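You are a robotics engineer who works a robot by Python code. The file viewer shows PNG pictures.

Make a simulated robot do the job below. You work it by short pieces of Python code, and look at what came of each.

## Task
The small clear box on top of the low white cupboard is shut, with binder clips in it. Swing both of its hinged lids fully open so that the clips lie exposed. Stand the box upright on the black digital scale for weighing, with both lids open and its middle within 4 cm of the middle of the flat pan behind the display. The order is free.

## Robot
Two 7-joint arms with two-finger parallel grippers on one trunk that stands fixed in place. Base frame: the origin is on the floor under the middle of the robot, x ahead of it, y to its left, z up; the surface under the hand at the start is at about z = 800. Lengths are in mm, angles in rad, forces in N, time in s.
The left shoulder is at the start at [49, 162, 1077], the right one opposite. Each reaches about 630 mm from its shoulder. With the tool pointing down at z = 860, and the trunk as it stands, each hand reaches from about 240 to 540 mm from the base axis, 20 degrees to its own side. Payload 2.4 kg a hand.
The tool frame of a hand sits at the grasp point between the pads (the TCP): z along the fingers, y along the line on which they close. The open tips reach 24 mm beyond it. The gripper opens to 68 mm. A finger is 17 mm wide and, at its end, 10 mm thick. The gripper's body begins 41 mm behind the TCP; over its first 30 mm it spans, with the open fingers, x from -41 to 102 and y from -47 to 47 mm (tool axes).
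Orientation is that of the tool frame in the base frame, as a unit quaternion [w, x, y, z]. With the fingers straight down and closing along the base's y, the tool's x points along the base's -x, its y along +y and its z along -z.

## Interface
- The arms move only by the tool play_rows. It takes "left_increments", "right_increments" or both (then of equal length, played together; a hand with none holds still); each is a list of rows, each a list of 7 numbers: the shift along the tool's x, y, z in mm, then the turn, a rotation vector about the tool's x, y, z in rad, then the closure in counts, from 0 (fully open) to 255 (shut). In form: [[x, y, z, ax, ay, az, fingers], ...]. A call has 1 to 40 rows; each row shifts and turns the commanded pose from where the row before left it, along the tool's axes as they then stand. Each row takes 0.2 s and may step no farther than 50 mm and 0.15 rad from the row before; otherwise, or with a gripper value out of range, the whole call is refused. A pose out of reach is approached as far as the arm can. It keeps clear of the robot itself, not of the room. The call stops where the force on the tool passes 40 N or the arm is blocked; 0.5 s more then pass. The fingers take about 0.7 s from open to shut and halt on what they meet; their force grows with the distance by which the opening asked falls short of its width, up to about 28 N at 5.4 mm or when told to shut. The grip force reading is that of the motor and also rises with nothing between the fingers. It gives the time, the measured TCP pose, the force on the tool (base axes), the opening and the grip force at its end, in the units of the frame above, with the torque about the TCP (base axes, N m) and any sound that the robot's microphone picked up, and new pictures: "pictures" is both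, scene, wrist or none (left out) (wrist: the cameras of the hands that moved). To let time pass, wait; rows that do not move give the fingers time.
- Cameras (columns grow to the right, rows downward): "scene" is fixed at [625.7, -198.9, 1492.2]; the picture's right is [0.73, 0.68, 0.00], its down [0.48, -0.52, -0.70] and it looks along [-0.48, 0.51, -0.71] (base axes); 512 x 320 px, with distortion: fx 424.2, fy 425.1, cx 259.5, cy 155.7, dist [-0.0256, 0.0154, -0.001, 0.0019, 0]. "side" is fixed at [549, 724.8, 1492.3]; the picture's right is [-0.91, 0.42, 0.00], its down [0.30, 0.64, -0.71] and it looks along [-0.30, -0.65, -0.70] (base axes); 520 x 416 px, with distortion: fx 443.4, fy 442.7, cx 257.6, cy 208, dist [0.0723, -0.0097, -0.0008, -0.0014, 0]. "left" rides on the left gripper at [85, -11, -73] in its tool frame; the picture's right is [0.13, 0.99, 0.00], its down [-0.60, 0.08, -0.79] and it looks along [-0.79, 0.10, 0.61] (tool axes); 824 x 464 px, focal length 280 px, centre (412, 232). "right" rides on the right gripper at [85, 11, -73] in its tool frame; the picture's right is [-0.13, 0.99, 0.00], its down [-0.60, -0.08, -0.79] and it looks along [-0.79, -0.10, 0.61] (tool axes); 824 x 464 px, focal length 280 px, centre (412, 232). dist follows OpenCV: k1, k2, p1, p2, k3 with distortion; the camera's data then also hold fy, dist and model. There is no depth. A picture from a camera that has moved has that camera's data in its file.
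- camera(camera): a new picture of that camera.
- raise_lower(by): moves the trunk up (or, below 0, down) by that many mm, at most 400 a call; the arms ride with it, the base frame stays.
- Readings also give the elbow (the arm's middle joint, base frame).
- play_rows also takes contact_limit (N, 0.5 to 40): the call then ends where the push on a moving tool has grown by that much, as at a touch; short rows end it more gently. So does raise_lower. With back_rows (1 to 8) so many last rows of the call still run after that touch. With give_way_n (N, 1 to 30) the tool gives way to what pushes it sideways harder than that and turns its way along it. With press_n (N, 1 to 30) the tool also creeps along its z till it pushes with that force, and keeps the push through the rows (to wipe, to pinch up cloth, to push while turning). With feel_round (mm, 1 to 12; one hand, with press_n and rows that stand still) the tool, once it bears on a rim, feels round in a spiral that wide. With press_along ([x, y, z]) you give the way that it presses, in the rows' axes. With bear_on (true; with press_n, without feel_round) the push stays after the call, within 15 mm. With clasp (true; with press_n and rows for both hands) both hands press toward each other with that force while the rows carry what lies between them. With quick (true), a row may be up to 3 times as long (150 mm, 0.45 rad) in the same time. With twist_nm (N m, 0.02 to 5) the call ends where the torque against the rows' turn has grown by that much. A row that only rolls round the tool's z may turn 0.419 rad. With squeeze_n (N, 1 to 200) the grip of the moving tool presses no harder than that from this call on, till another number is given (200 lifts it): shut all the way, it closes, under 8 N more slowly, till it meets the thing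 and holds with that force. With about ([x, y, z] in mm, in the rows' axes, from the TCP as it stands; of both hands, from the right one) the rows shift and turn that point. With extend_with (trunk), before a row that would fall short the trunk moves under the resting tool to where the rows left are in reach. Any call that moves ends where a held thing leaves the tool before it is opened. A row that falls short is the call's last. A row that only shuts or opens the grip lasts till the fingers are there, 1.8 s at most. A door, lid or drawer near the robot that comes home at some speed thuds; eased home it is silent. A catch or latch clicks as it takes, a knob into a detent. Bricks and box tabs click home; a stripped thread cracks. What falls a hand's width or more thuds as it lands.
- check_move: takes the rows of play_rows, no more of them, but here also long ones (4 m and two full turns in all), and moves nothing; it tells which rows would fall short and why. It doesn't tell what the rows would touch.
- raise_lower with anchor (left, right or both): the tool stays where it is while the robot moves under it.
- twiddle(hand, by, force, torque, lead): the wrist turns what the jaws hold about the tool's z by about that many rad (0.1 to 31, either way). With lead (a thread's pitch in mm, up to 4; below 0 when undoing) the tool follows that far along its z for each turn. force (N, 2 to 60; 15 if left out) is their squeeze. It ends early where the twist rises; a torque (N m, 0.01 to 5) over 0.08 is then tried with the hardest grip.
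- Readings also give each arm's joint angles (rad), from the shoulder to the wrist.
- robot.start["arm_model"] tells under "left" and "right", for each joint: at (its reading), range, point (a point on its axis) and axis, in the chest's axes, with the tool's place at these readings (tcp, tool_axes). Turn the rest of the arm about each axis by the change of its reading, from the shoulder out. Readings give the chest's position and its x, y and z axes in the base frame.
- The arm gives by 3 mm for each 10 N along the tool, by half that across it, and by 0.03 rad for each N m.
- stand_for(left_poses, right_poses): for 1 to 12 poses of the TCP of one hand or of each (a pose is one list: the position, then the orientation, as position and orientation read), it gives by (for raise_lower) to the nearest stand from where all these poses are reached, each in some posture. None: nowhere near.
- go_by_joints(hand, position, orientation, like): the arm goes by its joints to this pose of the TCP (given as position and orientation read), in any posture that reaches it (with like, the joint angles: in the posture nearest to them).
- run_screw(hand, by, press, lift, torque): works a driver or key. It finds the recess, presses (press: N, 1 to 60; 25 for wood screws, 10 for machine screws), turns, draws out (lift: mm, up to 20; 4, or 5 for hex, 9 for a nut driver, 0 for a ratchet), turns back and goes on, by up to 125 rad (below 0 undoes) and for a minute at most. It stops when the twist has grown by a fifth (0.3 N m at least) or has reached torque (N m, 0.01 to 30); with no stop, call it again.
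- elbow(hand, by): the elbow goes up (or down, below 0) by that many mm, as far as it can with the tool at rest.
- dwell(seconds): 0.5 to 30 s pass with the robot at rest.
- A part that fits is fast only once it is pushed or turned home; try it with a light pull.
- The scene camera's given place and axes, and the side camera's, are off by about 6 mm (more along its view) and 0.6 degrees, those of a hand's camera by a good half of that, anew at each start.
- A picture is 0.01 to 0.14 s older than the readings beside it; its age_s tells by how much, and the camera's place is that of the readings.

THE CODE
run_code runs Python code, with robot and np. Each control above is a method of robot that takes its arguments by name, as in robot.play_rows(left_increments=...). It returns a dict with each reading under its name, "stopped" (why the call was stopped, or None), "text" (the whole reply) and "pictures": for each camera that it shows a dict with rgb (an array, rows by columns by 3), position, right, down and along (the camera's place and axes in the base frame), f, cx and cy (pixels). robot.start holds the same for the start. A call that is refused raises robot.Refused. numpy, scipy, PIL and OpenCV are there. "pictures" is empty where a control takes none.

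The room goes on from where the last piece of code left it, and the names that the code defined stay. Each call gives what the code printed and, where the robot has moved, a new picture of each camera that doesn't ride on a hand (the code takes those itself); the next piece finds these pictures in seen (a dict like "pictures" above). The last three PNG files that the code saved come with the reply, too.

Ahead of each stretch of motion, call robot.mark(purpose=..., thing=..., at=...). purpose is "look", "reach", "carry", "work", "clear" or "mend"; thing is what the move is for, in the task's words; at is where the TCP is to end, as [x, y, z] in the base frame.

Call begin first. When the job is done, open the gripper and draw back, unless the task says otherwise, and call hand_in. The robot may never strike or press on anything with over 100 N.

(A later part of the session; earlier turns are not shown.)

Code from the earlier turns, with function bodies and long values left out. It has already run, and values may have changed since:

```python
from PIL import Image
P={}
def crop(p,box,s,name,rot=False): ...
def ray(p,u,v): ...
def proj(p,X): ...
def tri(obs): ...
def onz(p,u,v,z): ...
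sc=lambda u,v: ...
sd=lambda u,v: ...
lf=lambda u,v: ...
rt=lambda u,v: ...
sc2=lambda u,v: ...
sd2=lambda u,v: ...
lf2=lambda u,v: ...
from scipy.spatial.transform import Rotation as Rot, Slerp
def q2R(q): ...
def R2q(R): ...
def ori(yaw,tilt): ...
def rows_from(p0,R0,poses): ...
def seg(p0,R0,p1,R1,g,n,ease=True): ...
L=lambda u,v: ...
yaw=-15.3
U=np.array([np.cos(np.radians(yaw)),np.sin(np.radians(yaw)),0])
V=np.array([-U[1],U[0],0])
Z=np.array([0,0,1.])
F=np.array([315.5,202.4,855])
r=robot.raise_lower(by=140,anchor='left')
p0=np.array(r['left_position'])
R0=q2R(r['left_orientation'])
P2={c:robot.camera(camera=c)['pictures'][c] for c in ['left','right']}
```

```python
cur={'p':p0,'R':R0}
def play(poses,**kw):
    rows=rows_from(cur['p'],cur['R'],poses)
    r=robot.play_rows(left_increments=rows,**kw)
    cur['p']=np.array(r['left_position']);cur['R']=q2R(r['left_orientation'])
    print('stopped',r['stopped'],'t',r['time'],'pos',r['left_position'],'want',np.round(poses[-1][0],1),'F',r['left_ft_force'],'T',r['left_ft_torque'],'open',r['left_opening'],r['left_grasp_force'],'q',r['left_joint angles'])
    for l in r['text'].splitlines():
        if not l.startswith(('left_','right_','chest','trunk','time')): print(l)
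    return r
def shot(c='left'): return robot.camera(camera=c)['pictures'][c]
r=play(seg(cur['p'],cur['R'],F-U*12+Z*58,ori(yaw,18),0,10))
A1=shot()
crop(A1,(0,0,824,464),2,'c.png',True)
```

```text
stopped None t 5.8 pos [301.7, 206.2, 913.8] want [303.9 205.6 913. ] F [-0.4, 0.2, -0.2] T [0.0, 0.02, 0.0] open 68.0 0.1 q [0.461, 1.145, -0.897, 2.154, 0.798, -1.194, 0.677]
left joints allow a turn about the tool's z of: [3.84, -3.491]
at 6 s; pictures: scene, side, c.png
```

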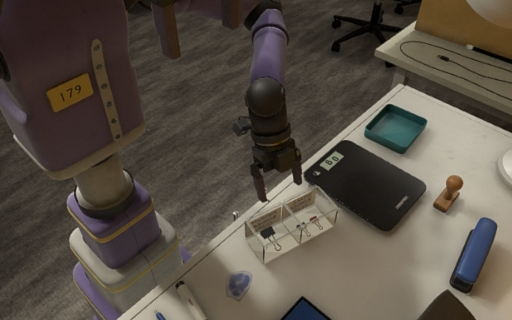

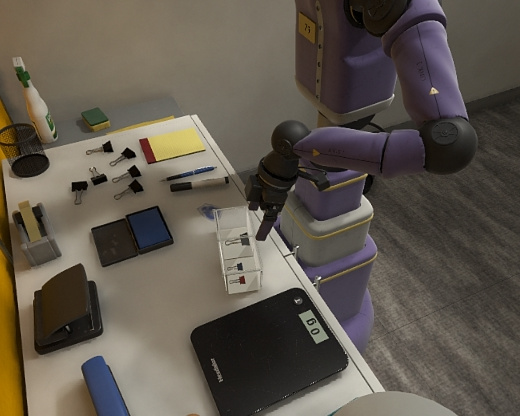

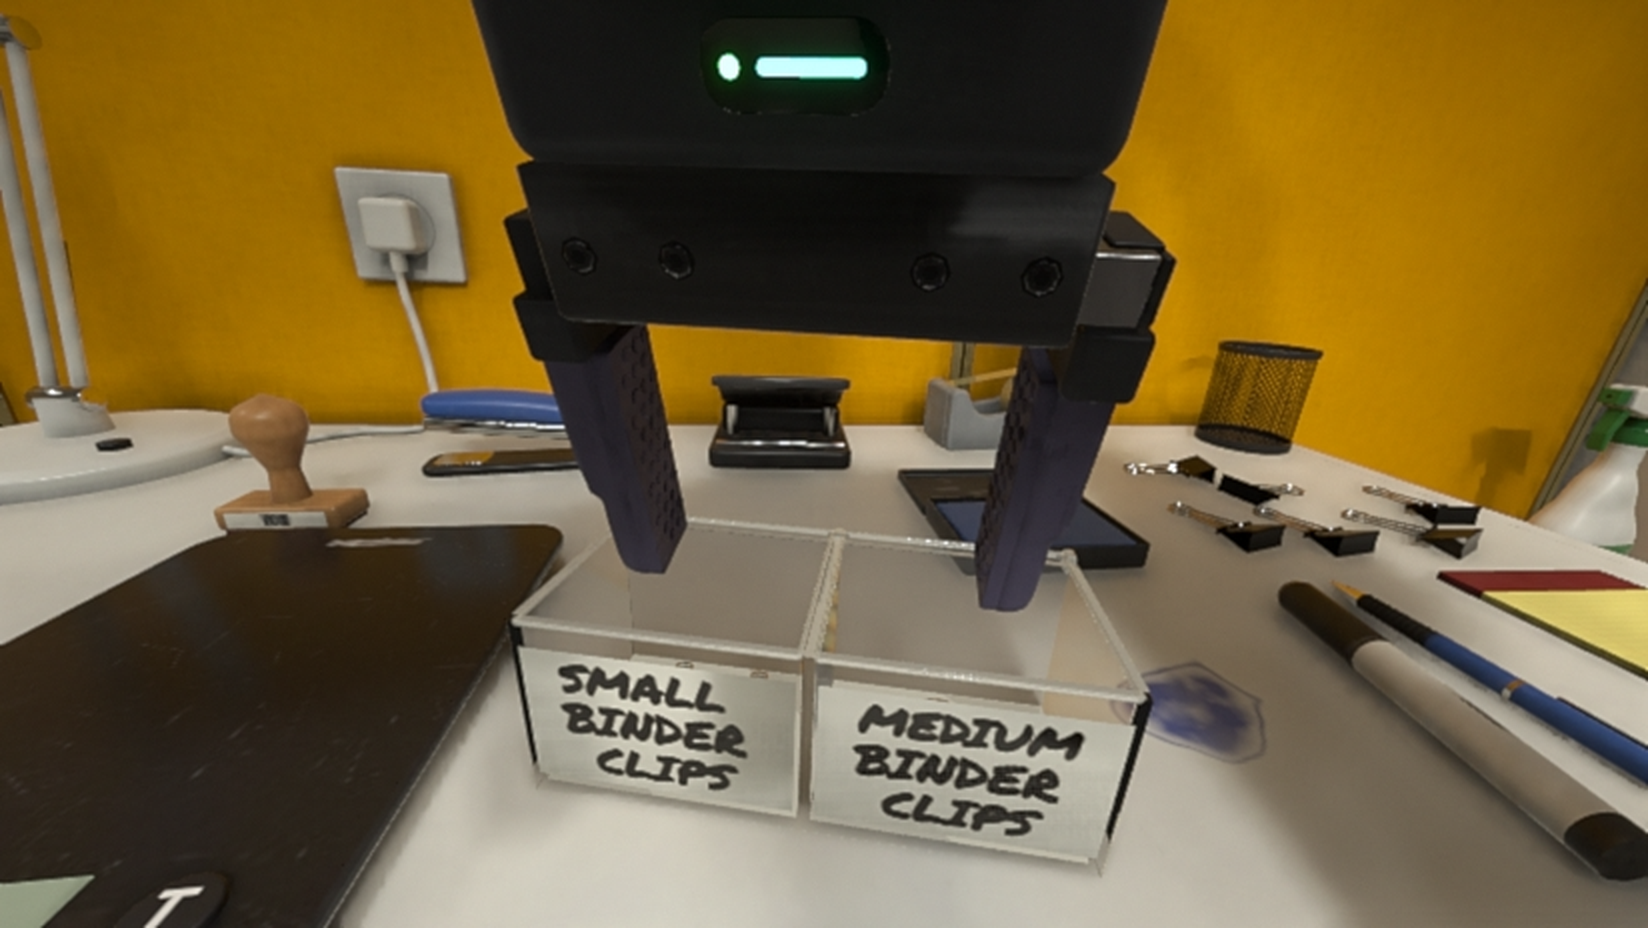

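```python
def rc(p,box,s,name,gain=False):
    # crop in the upright (rotated) picture
    a=p['rgb'][::-1,::-1]
    im=Image.fromarray(a).crop(box)
    if gain:
        b=np.asarray(im).astype(float);lo,hi=np.percentile(b,[4,99.8]);im=Image.fromarray(np.clip((b-lo)/(hi-lo)*255,0,255).astype(np.uint8))
    im.resize((im.width*s,im.height*s),Image.BICUBIC).save(name)
    return lambda u,v:(p,824-(box[0]+u/s)-.5,464-(box[1]+v/s)-.5)
a1=rc(A1,(245,255,375,405),8,'a.png',True)
b1=rc(A1,(350,255,480,425),7,'b.png',True)
c1=rc(A1,(470,260,600,445),7,'c.png',True)
```

```text
at 6 s; pictures: a.png, b.png, c.png
```

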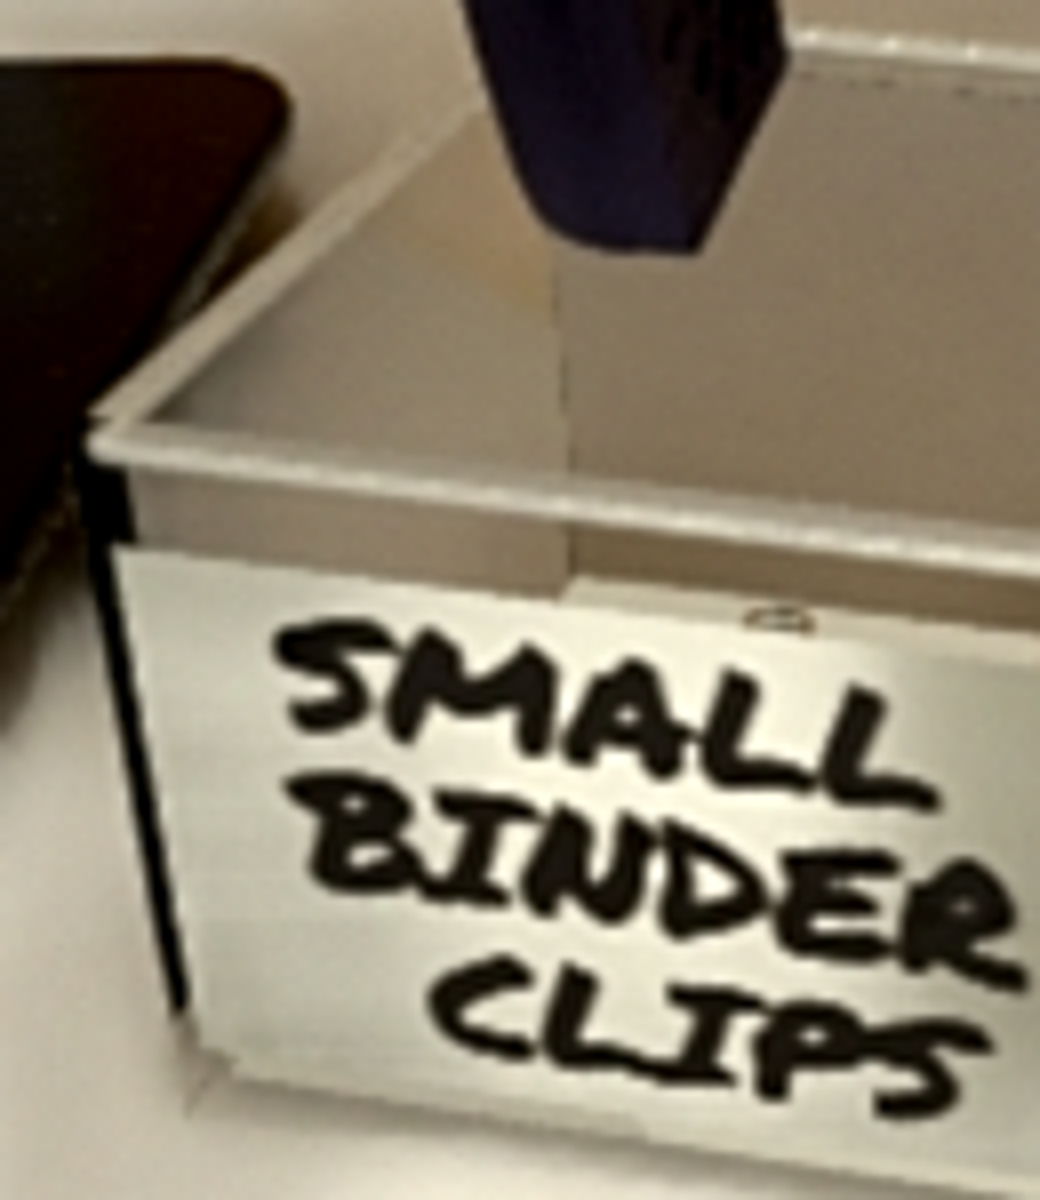

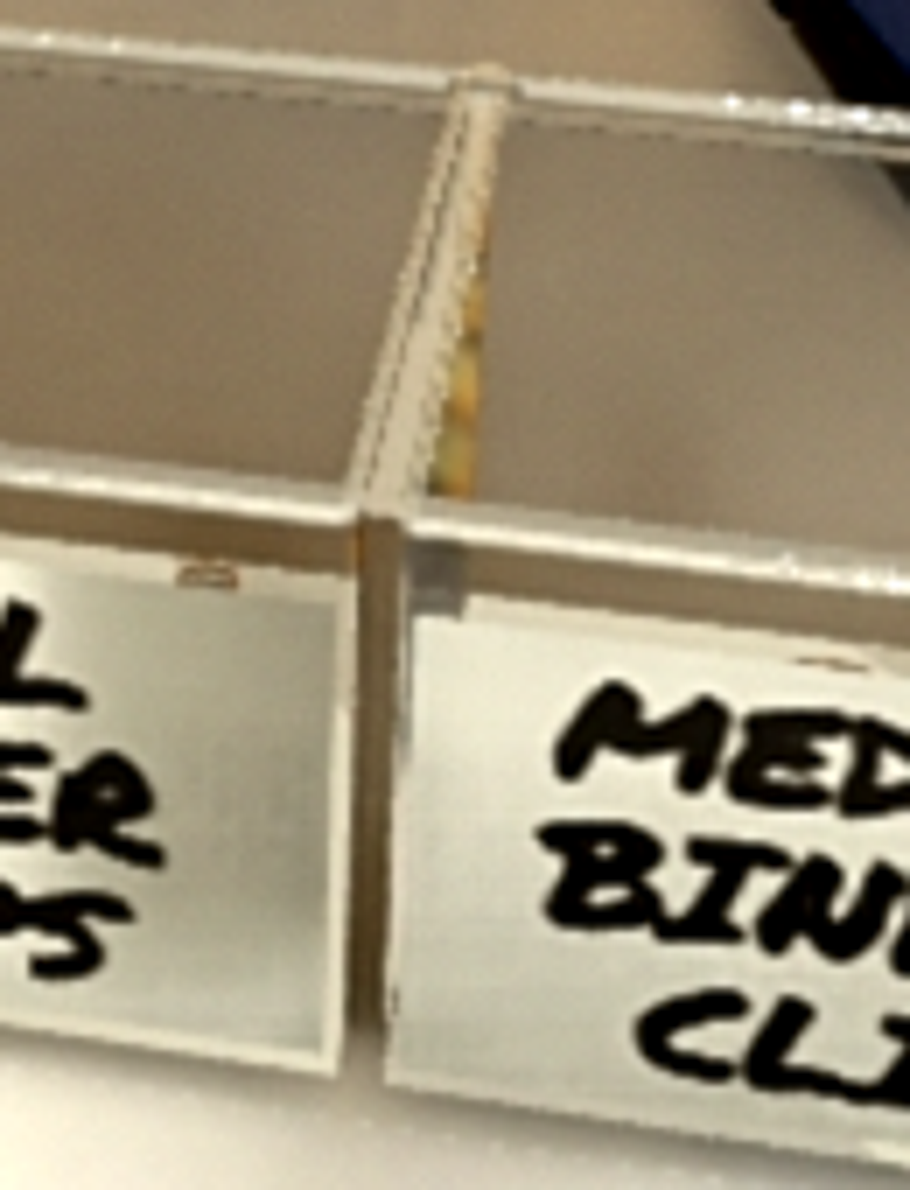

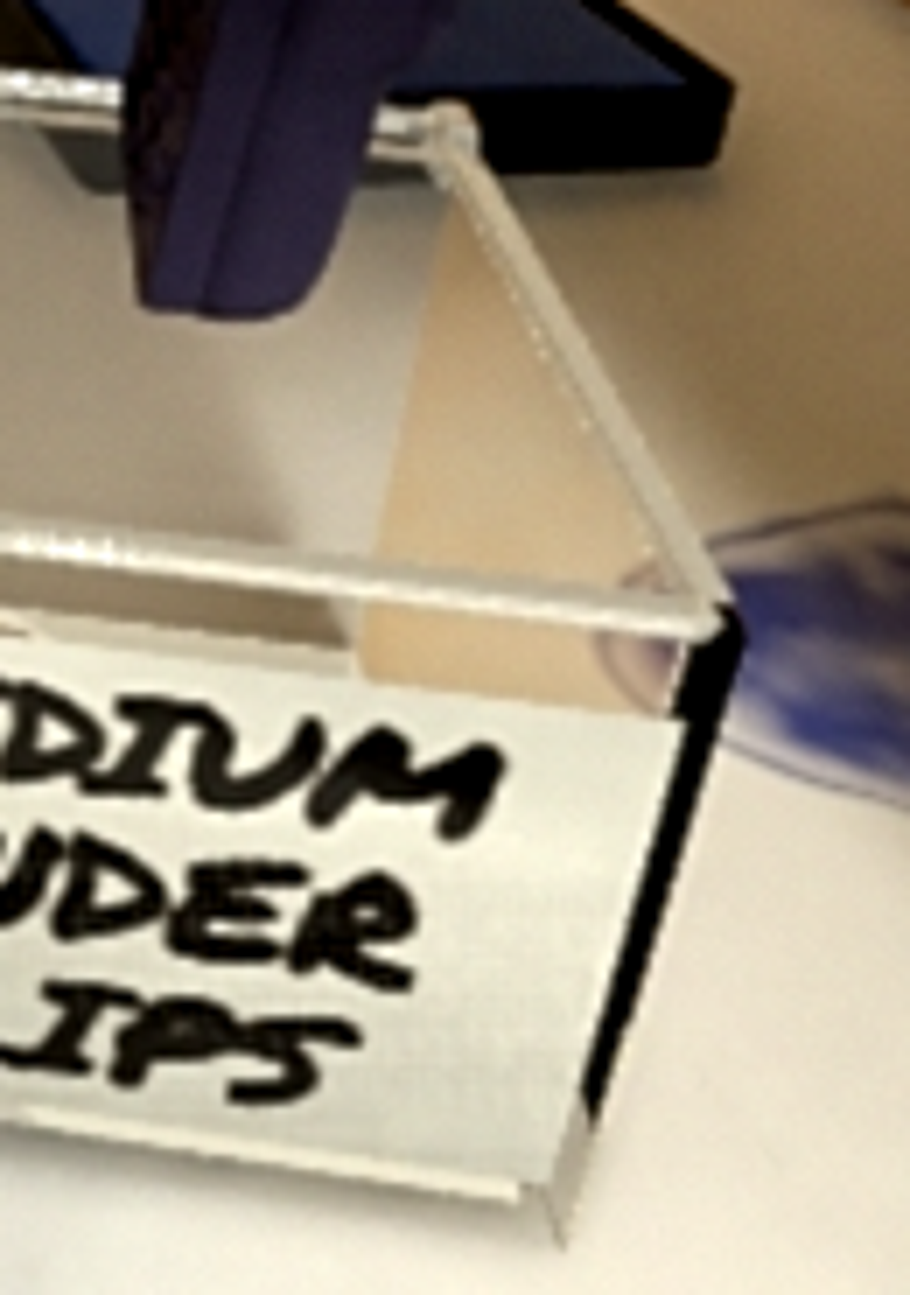

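```python
pA=cur['p'].copy();RA=cur['R']
print('cam in tool',RA.inv().apply(A1['position']-pA),RA.inv().apply(A1['along']))
for pt,ob in [((8.5,34,24),a1(697,252)),((-8.5,34,24),a1(790,50)),((8.5,-34,24),c1(142,308)),((-8.5,-34,24),c1(122,150))]:
    print(pt,proj(A1,pA+RA.apply(pt)).round(1),np.round(ob[1:],1))
d1=rc(P2['left'],(462,295,660,430),7,'a.png',True)
S0=P['side']
im=Image.fromarray(S0['rgb']).crop((205,198,275,300));b=np.asarray(im).astype(float);lo,hi=np.percentile(b,[2,99.8]);Image.fromarray(np.clip((b-lo)/(hi-lo)*255,0,255).astype(np.uint8)).resize((70*12,102*12),Image.BICUBIC).save('b.png')
acc=np.mean([shot('scene')['rgb'].astype(float) for i in range(6)],0)
b=acc[178:270,238:345];lo,hi=np.percentile(b,[2,99.8]);Image.fromarray(np.clip((b-lo)/(hi-lo)*255,0,255).astype(np.uint8)).resize((107*11,92*11),Image.BICUBIC).save('c.png')
```

```text
cam in tool [ 84.00895386 -12.15637732 -74.2699681 ] [-0.78586952  0.10389974  0.60959524]
(8.5, 34, 24) [[493.2 167.5]] [491.4 177. ]
(-8.5, 34, 24) [[480.7 194.8]] [479.8 202.2]
(8.5, -34, 24) [[336.5 150.3]] [333.2 159.5]
(-8.5, -34, 24) [[339.4 180.8]] [336.1 182.1]
at 6 s; pictures: a.png, b.png, c.png
```

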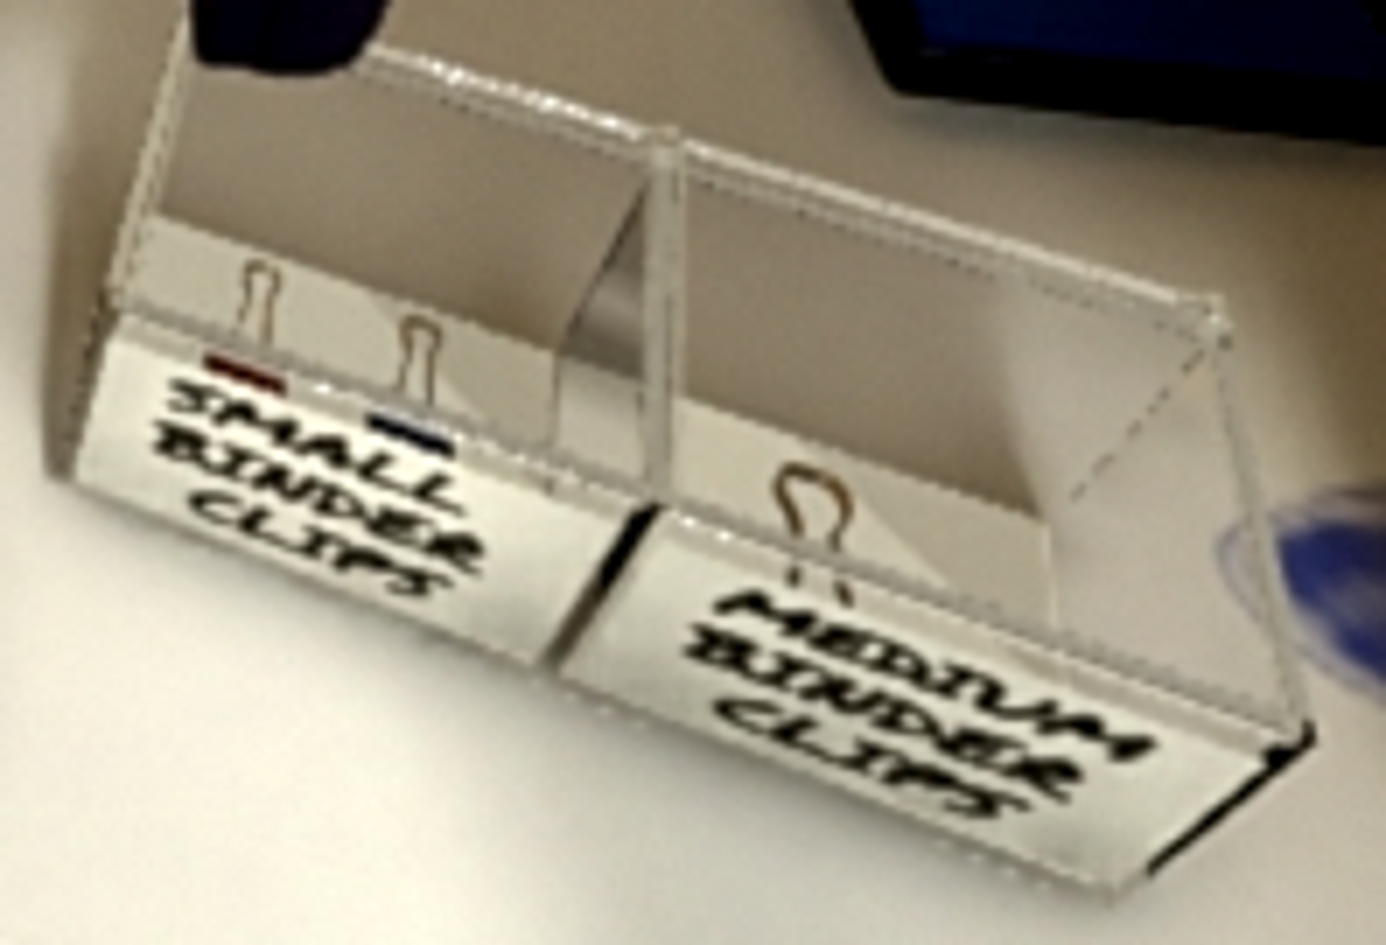

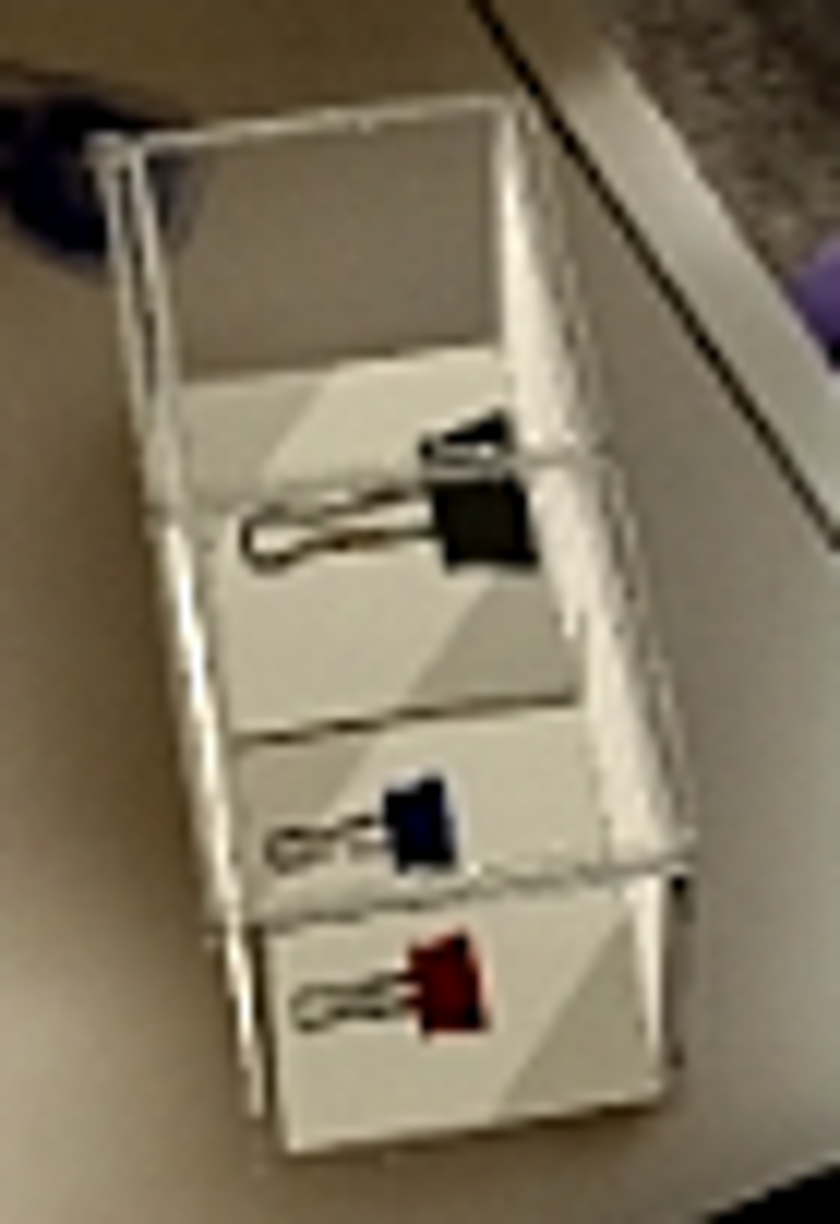

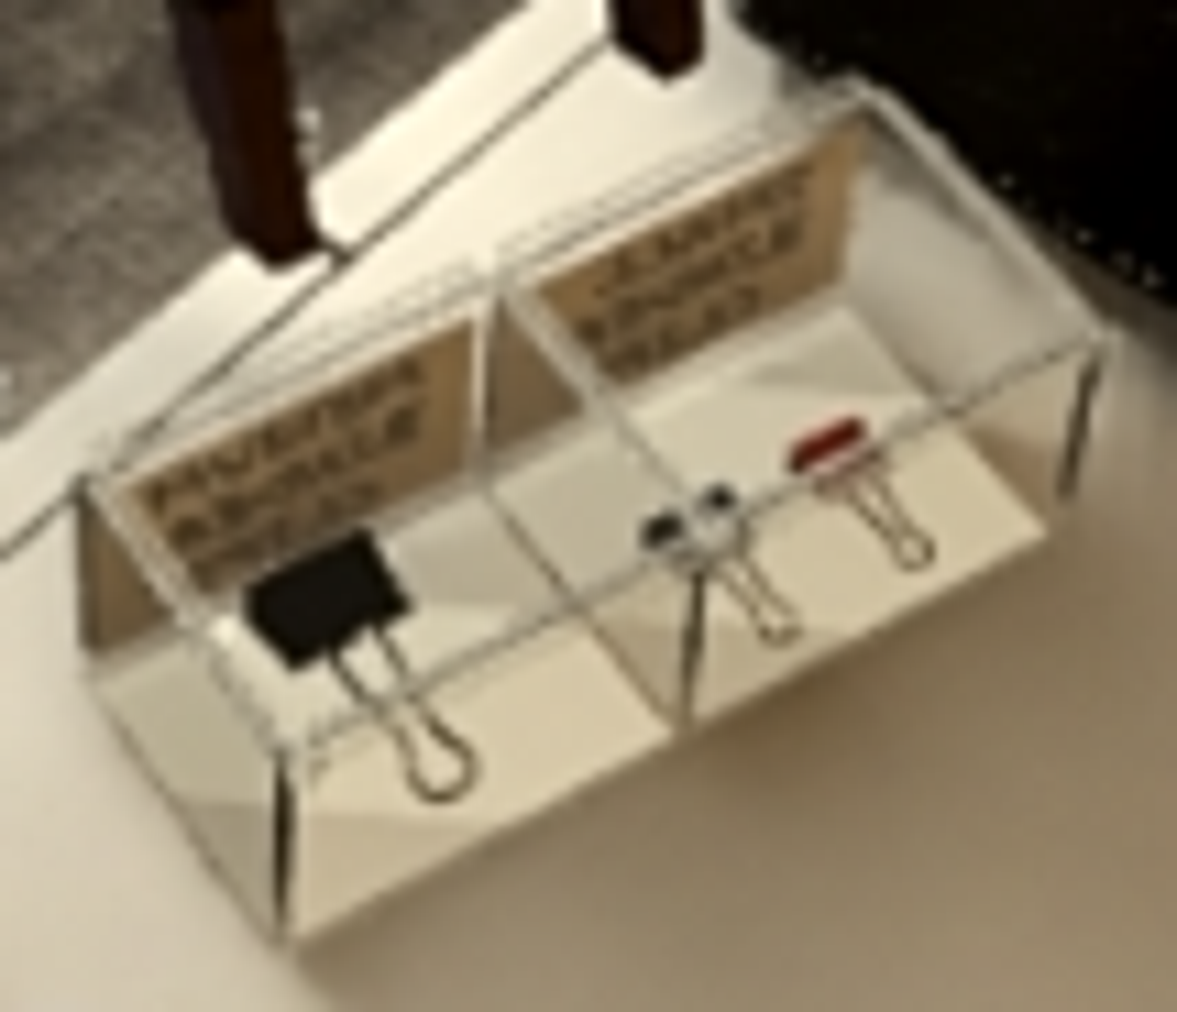

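```python
def B(X): X=np.array(X)-F; return np.round([X@U,X@V,X[2]+F[2]],1)
obs={'lid L corner':[a1(92,445),d1(112,300)],
'lid R corner':[c1(712,628),d1(1290,742)],
'lid mid':[b1(380,520),d1(652,503)],
'lab TR':[c1(688,722),d1(1268,762)],
'lab BR':[c1(548,1185),d1(1125,880)],
'lab mid bot L':[b1(337,1075),d1(535,668)],
'lab mid bot R':[b1(385,1082),d1(557,678)],
'M end':[c1(455,830),d1(1120,757)],
'M top':[c1(490,752),d1(1150,742)],
'M start':[b1(568,770),d1(720,610)],
'knuckle mid':[b1(482,82),d1(665,140)],
'knuckle R':[c1(450,125),d1(1208,308)],
'bot R':[c1(563,1250),d1(1112,905)]}
for k,o in obs.items():
    X,e=tri(o);print(k,X,B(X),e)
TIP=np.array([-8.5,0,24.])
def tcp_for(tip,R): return np.array(tip)-R.apply(TIP)
R1=ori(yaw,55)
poses=seg(cur['p'],cur['R'],tcp_for(F-U*18-Z*6,R1),R1,0,7)
print(robot.check_move(left_increments=rows_from(cur['p'],cur['R'],poses))['text'])
for p,R,g in poses: print(B(p+R.apply(TIP)),B(p+R.apply([8.5,0,24])),(p+R.apply([102,47,-41])).round())
```

```text
lid L corner [338.9 284.3 862. ] [  1.   85.2 862. ] [0.6, 0.6]
lid R corner [289.2 132.9 868.2] [ -7.  -74.  868.2] [1.0, 1.0]
lid mid [315.7 205.7 862.3] [-7.000e-01  3.200e+00  8.623e+02] [1.1, 1.1]
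lab TR [290.9 130.5 858.4] [ -4.8 -75.8 858.4] [0.7, 0.7]
lab BR [293.8 127.1 809.2] [ -1.1 -78.4 809.2] [0.0, 0.0]
lab mid bot L [316.4 207.3 805.2] [-4.000e-01  5.000e+00  8.052e+02] [1.1, 1.1]
lab mid bot R [315.9 203.5 804.3] [1.000e-01 1.200e+00 8.043e+02] [1.3, 1.3]
M end [295.3 142.  845.1] [ -3.5 -63.6 845.1] [0.6, 0.6]
M top [293.8 142.3 853.9] [ -5.1 -63.7 853.9] [0.8, 0.8]
M start [311.  191.2 842.3] [ -1.4 -12.  842.3] [0.9, 0.9]
knuckle mid [380.6 187.5 864.4] [ 66.7   2.8 864.4] [0.8, 0.8]
knuckle R [357.6 110.4 865.4] [ 64.9 -77.6 865.4] [1.0, 1.0]
bot R [292.5 126.1 803.2] [ -2.1 -79.7 803.2] [0.8, 0.8]
every row is in reach
[-4.000e-01  1.000e-01  8.888e+02] [-1.630e+01  1.000e-01  8.826e+02] [205. 281. 909.]
[-2.700e+00  1.000e-01  8.822e+02] [-1.790e+01  1.000e-01  8.745e+02] [202. 282. 891.]
[-5.700e+00  1.000e-01  8.745e+02] [-1.990e+01  1.000e-01  8.652e+02] [199. 283. 869.]
[-9.100e+00  1.000e-01  8.666e+02] [-22.1   0.  855.7] [197. 283. 846.]
[-12.5   0.  859.3] [-24.4   0.  847. ] [197. 284. 825.]
[-15.7   0.  853.2] [-26.3   0.  839.9] [197. 283. 808.]
[-18.  -0. 849.] [-27.8  -0.  835.1] [198. 283. 796.]
at 6 s; pictures: scene, side
```

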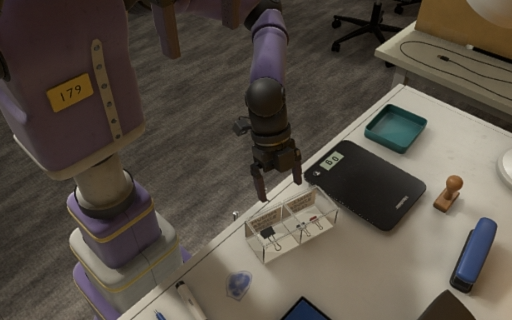

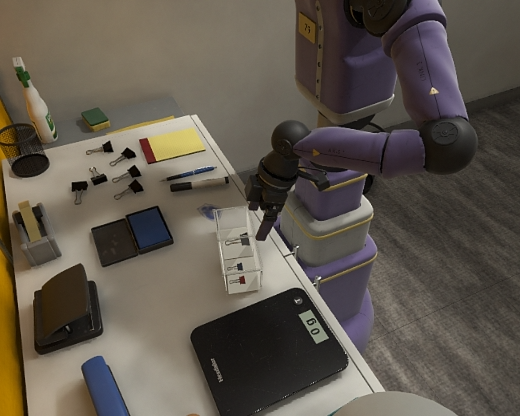

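```python
tip0=cur['p']+cur['R'].apply(TIP)
tip2=F-U*20+V*2-Z*3; tip1=F-U*22+V*2+Z*18
sl=Slerp([0,1],Rot.concatenate([cur['R'],R1]));poses=[]
for i in range(1,8):
    s=i/7;s=0.5*s+0.5*(3*s*s-2*s**3);R=sl(min(s,1))
    poses.append((tcp_for((1-s)**2*tip0+2*s*(1-s)*tip1+s*s*tip2,R),R,0))
r=play(poses)
A2=shot();pB=cur['p'].copy();RB=cur['R'];S2=shot('side');C2=shot('scene')
crop(A2,(0,0,824,464),2,'c.png',True)
crop(S2,(200,185,320,305),9,'b.png')
print((R1.inv()*RB).as_rotvec())
```

```text
stopped None t 7.6 pos [273.7, 216.7, 859.6] want [273.1 216.1 858.8] F [0.5, -0.9, 0.5] T [-0.01, 0.0, 0.0] open 68.0 0.1 q [-0.368, 1.044, -0.548, 1.981, -0.712, -0.412, 1.538]
left joints allow a turn about the tool's z of: [5.061, -4.014]
[ 0.00086217 -0.00039441  0.00387539]
at 8 s; pictures: scene, side, c.png, b.png
```

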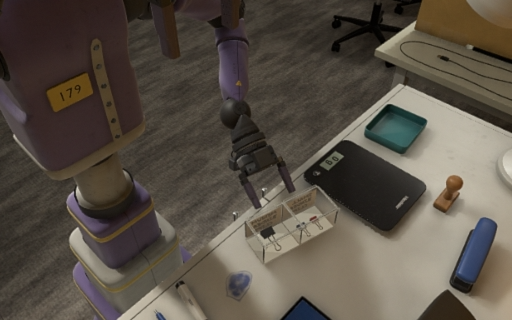

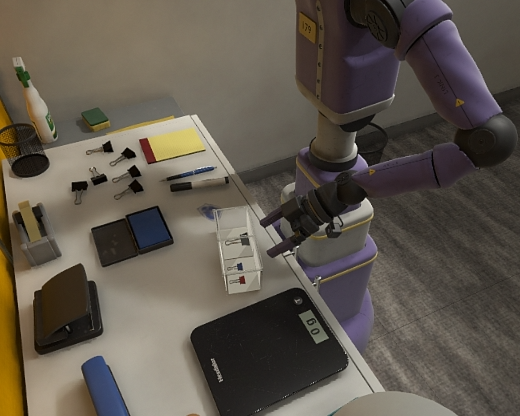

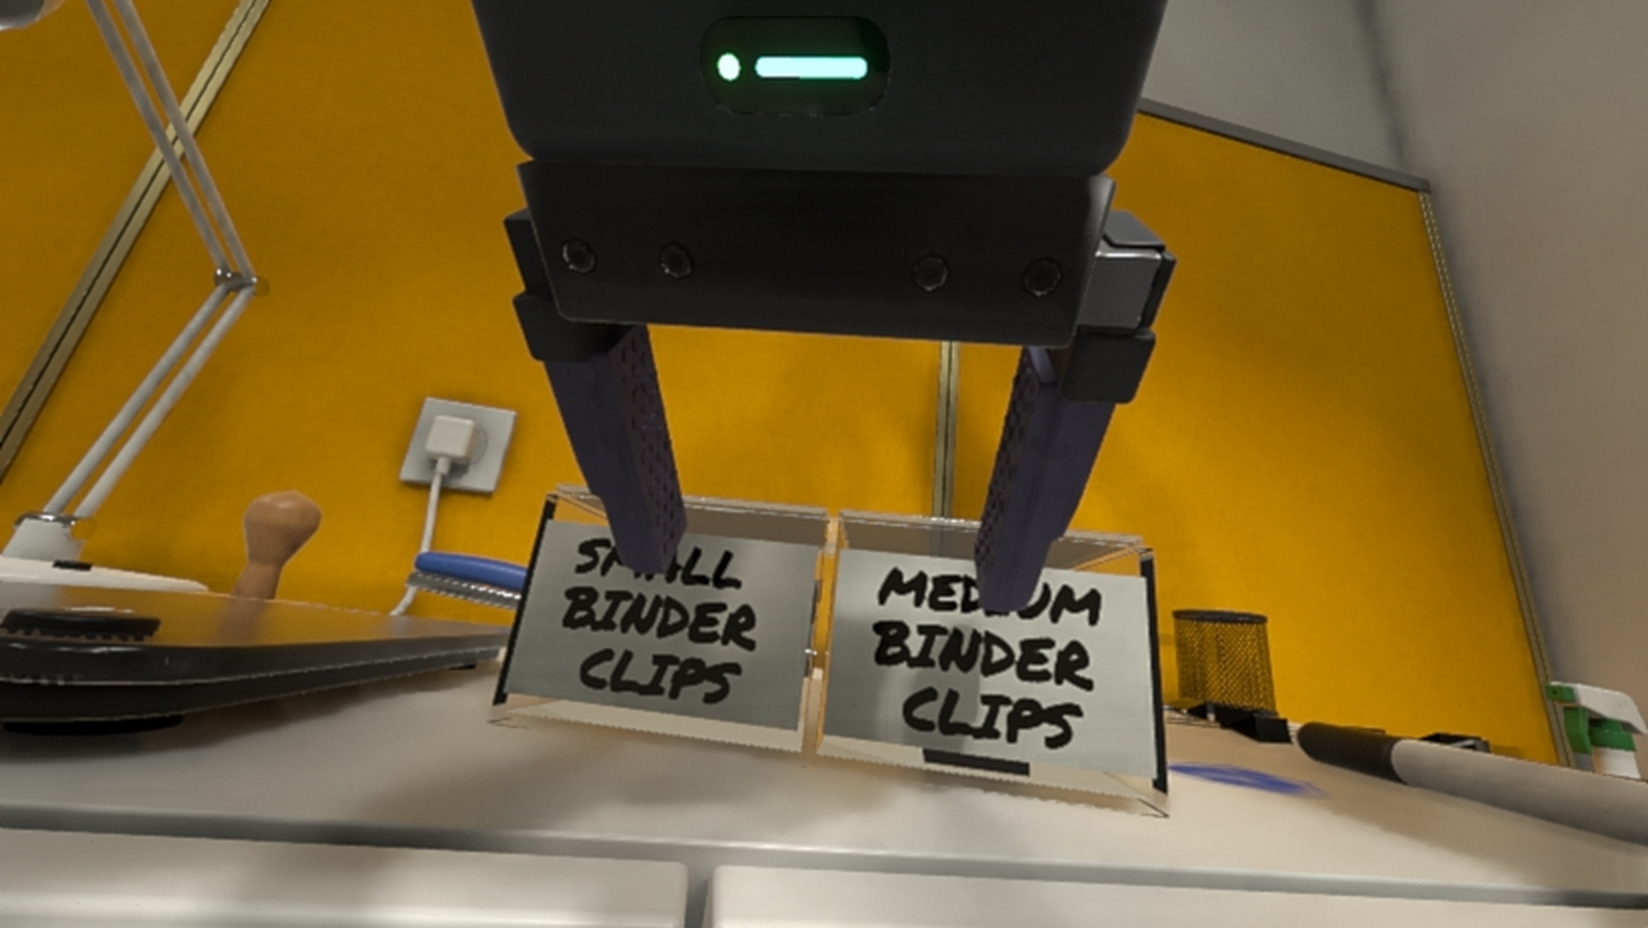

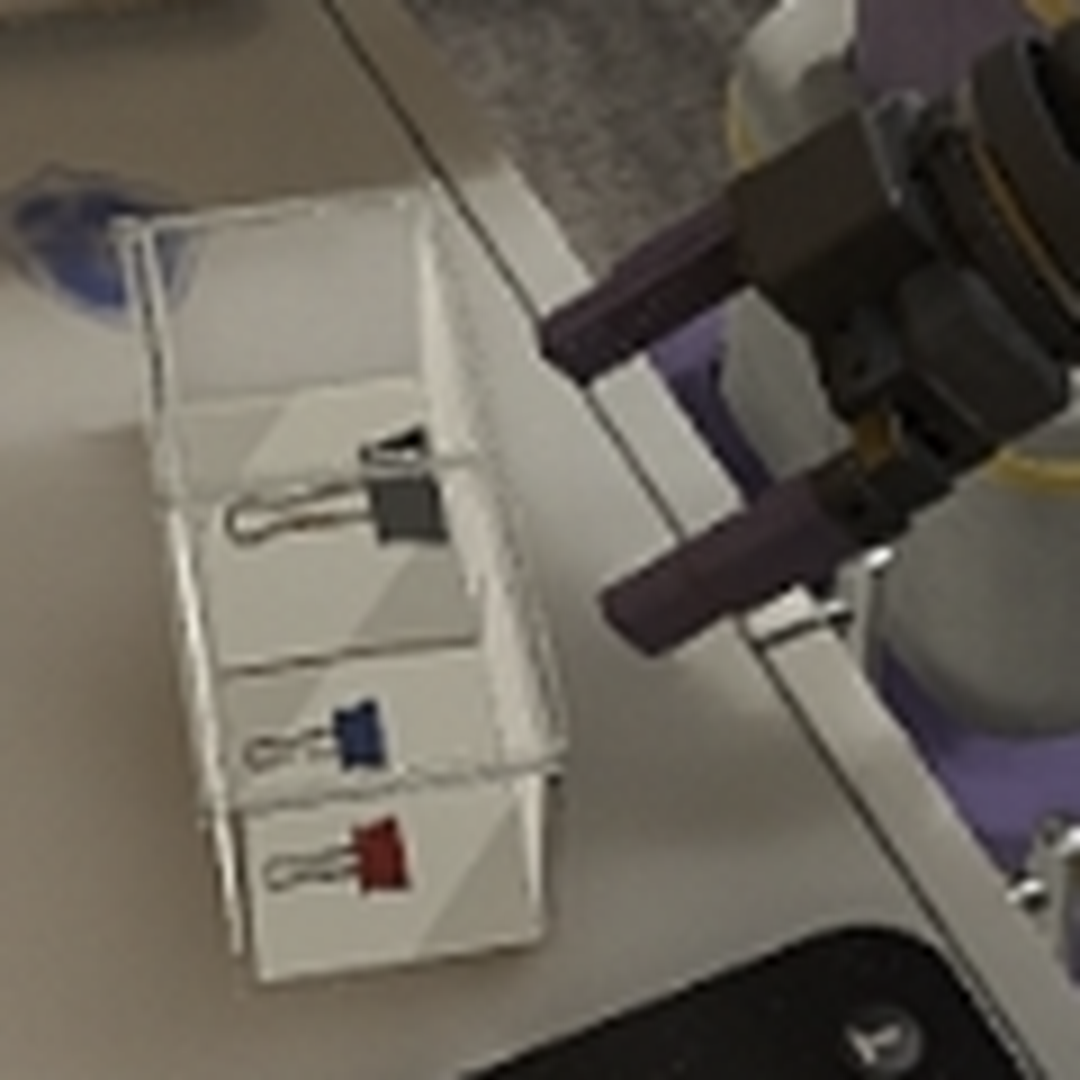

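```python
a2=rc(A2,(235,230,385,380),8,'a.png')
b2=rc(A2,(350,240,500,395),8,'b.png')
c2=rc(A2,(460,250,600,415),8,'c.png')
```

```text
at 8 s; pictures: a.png, b.png, c.png
```

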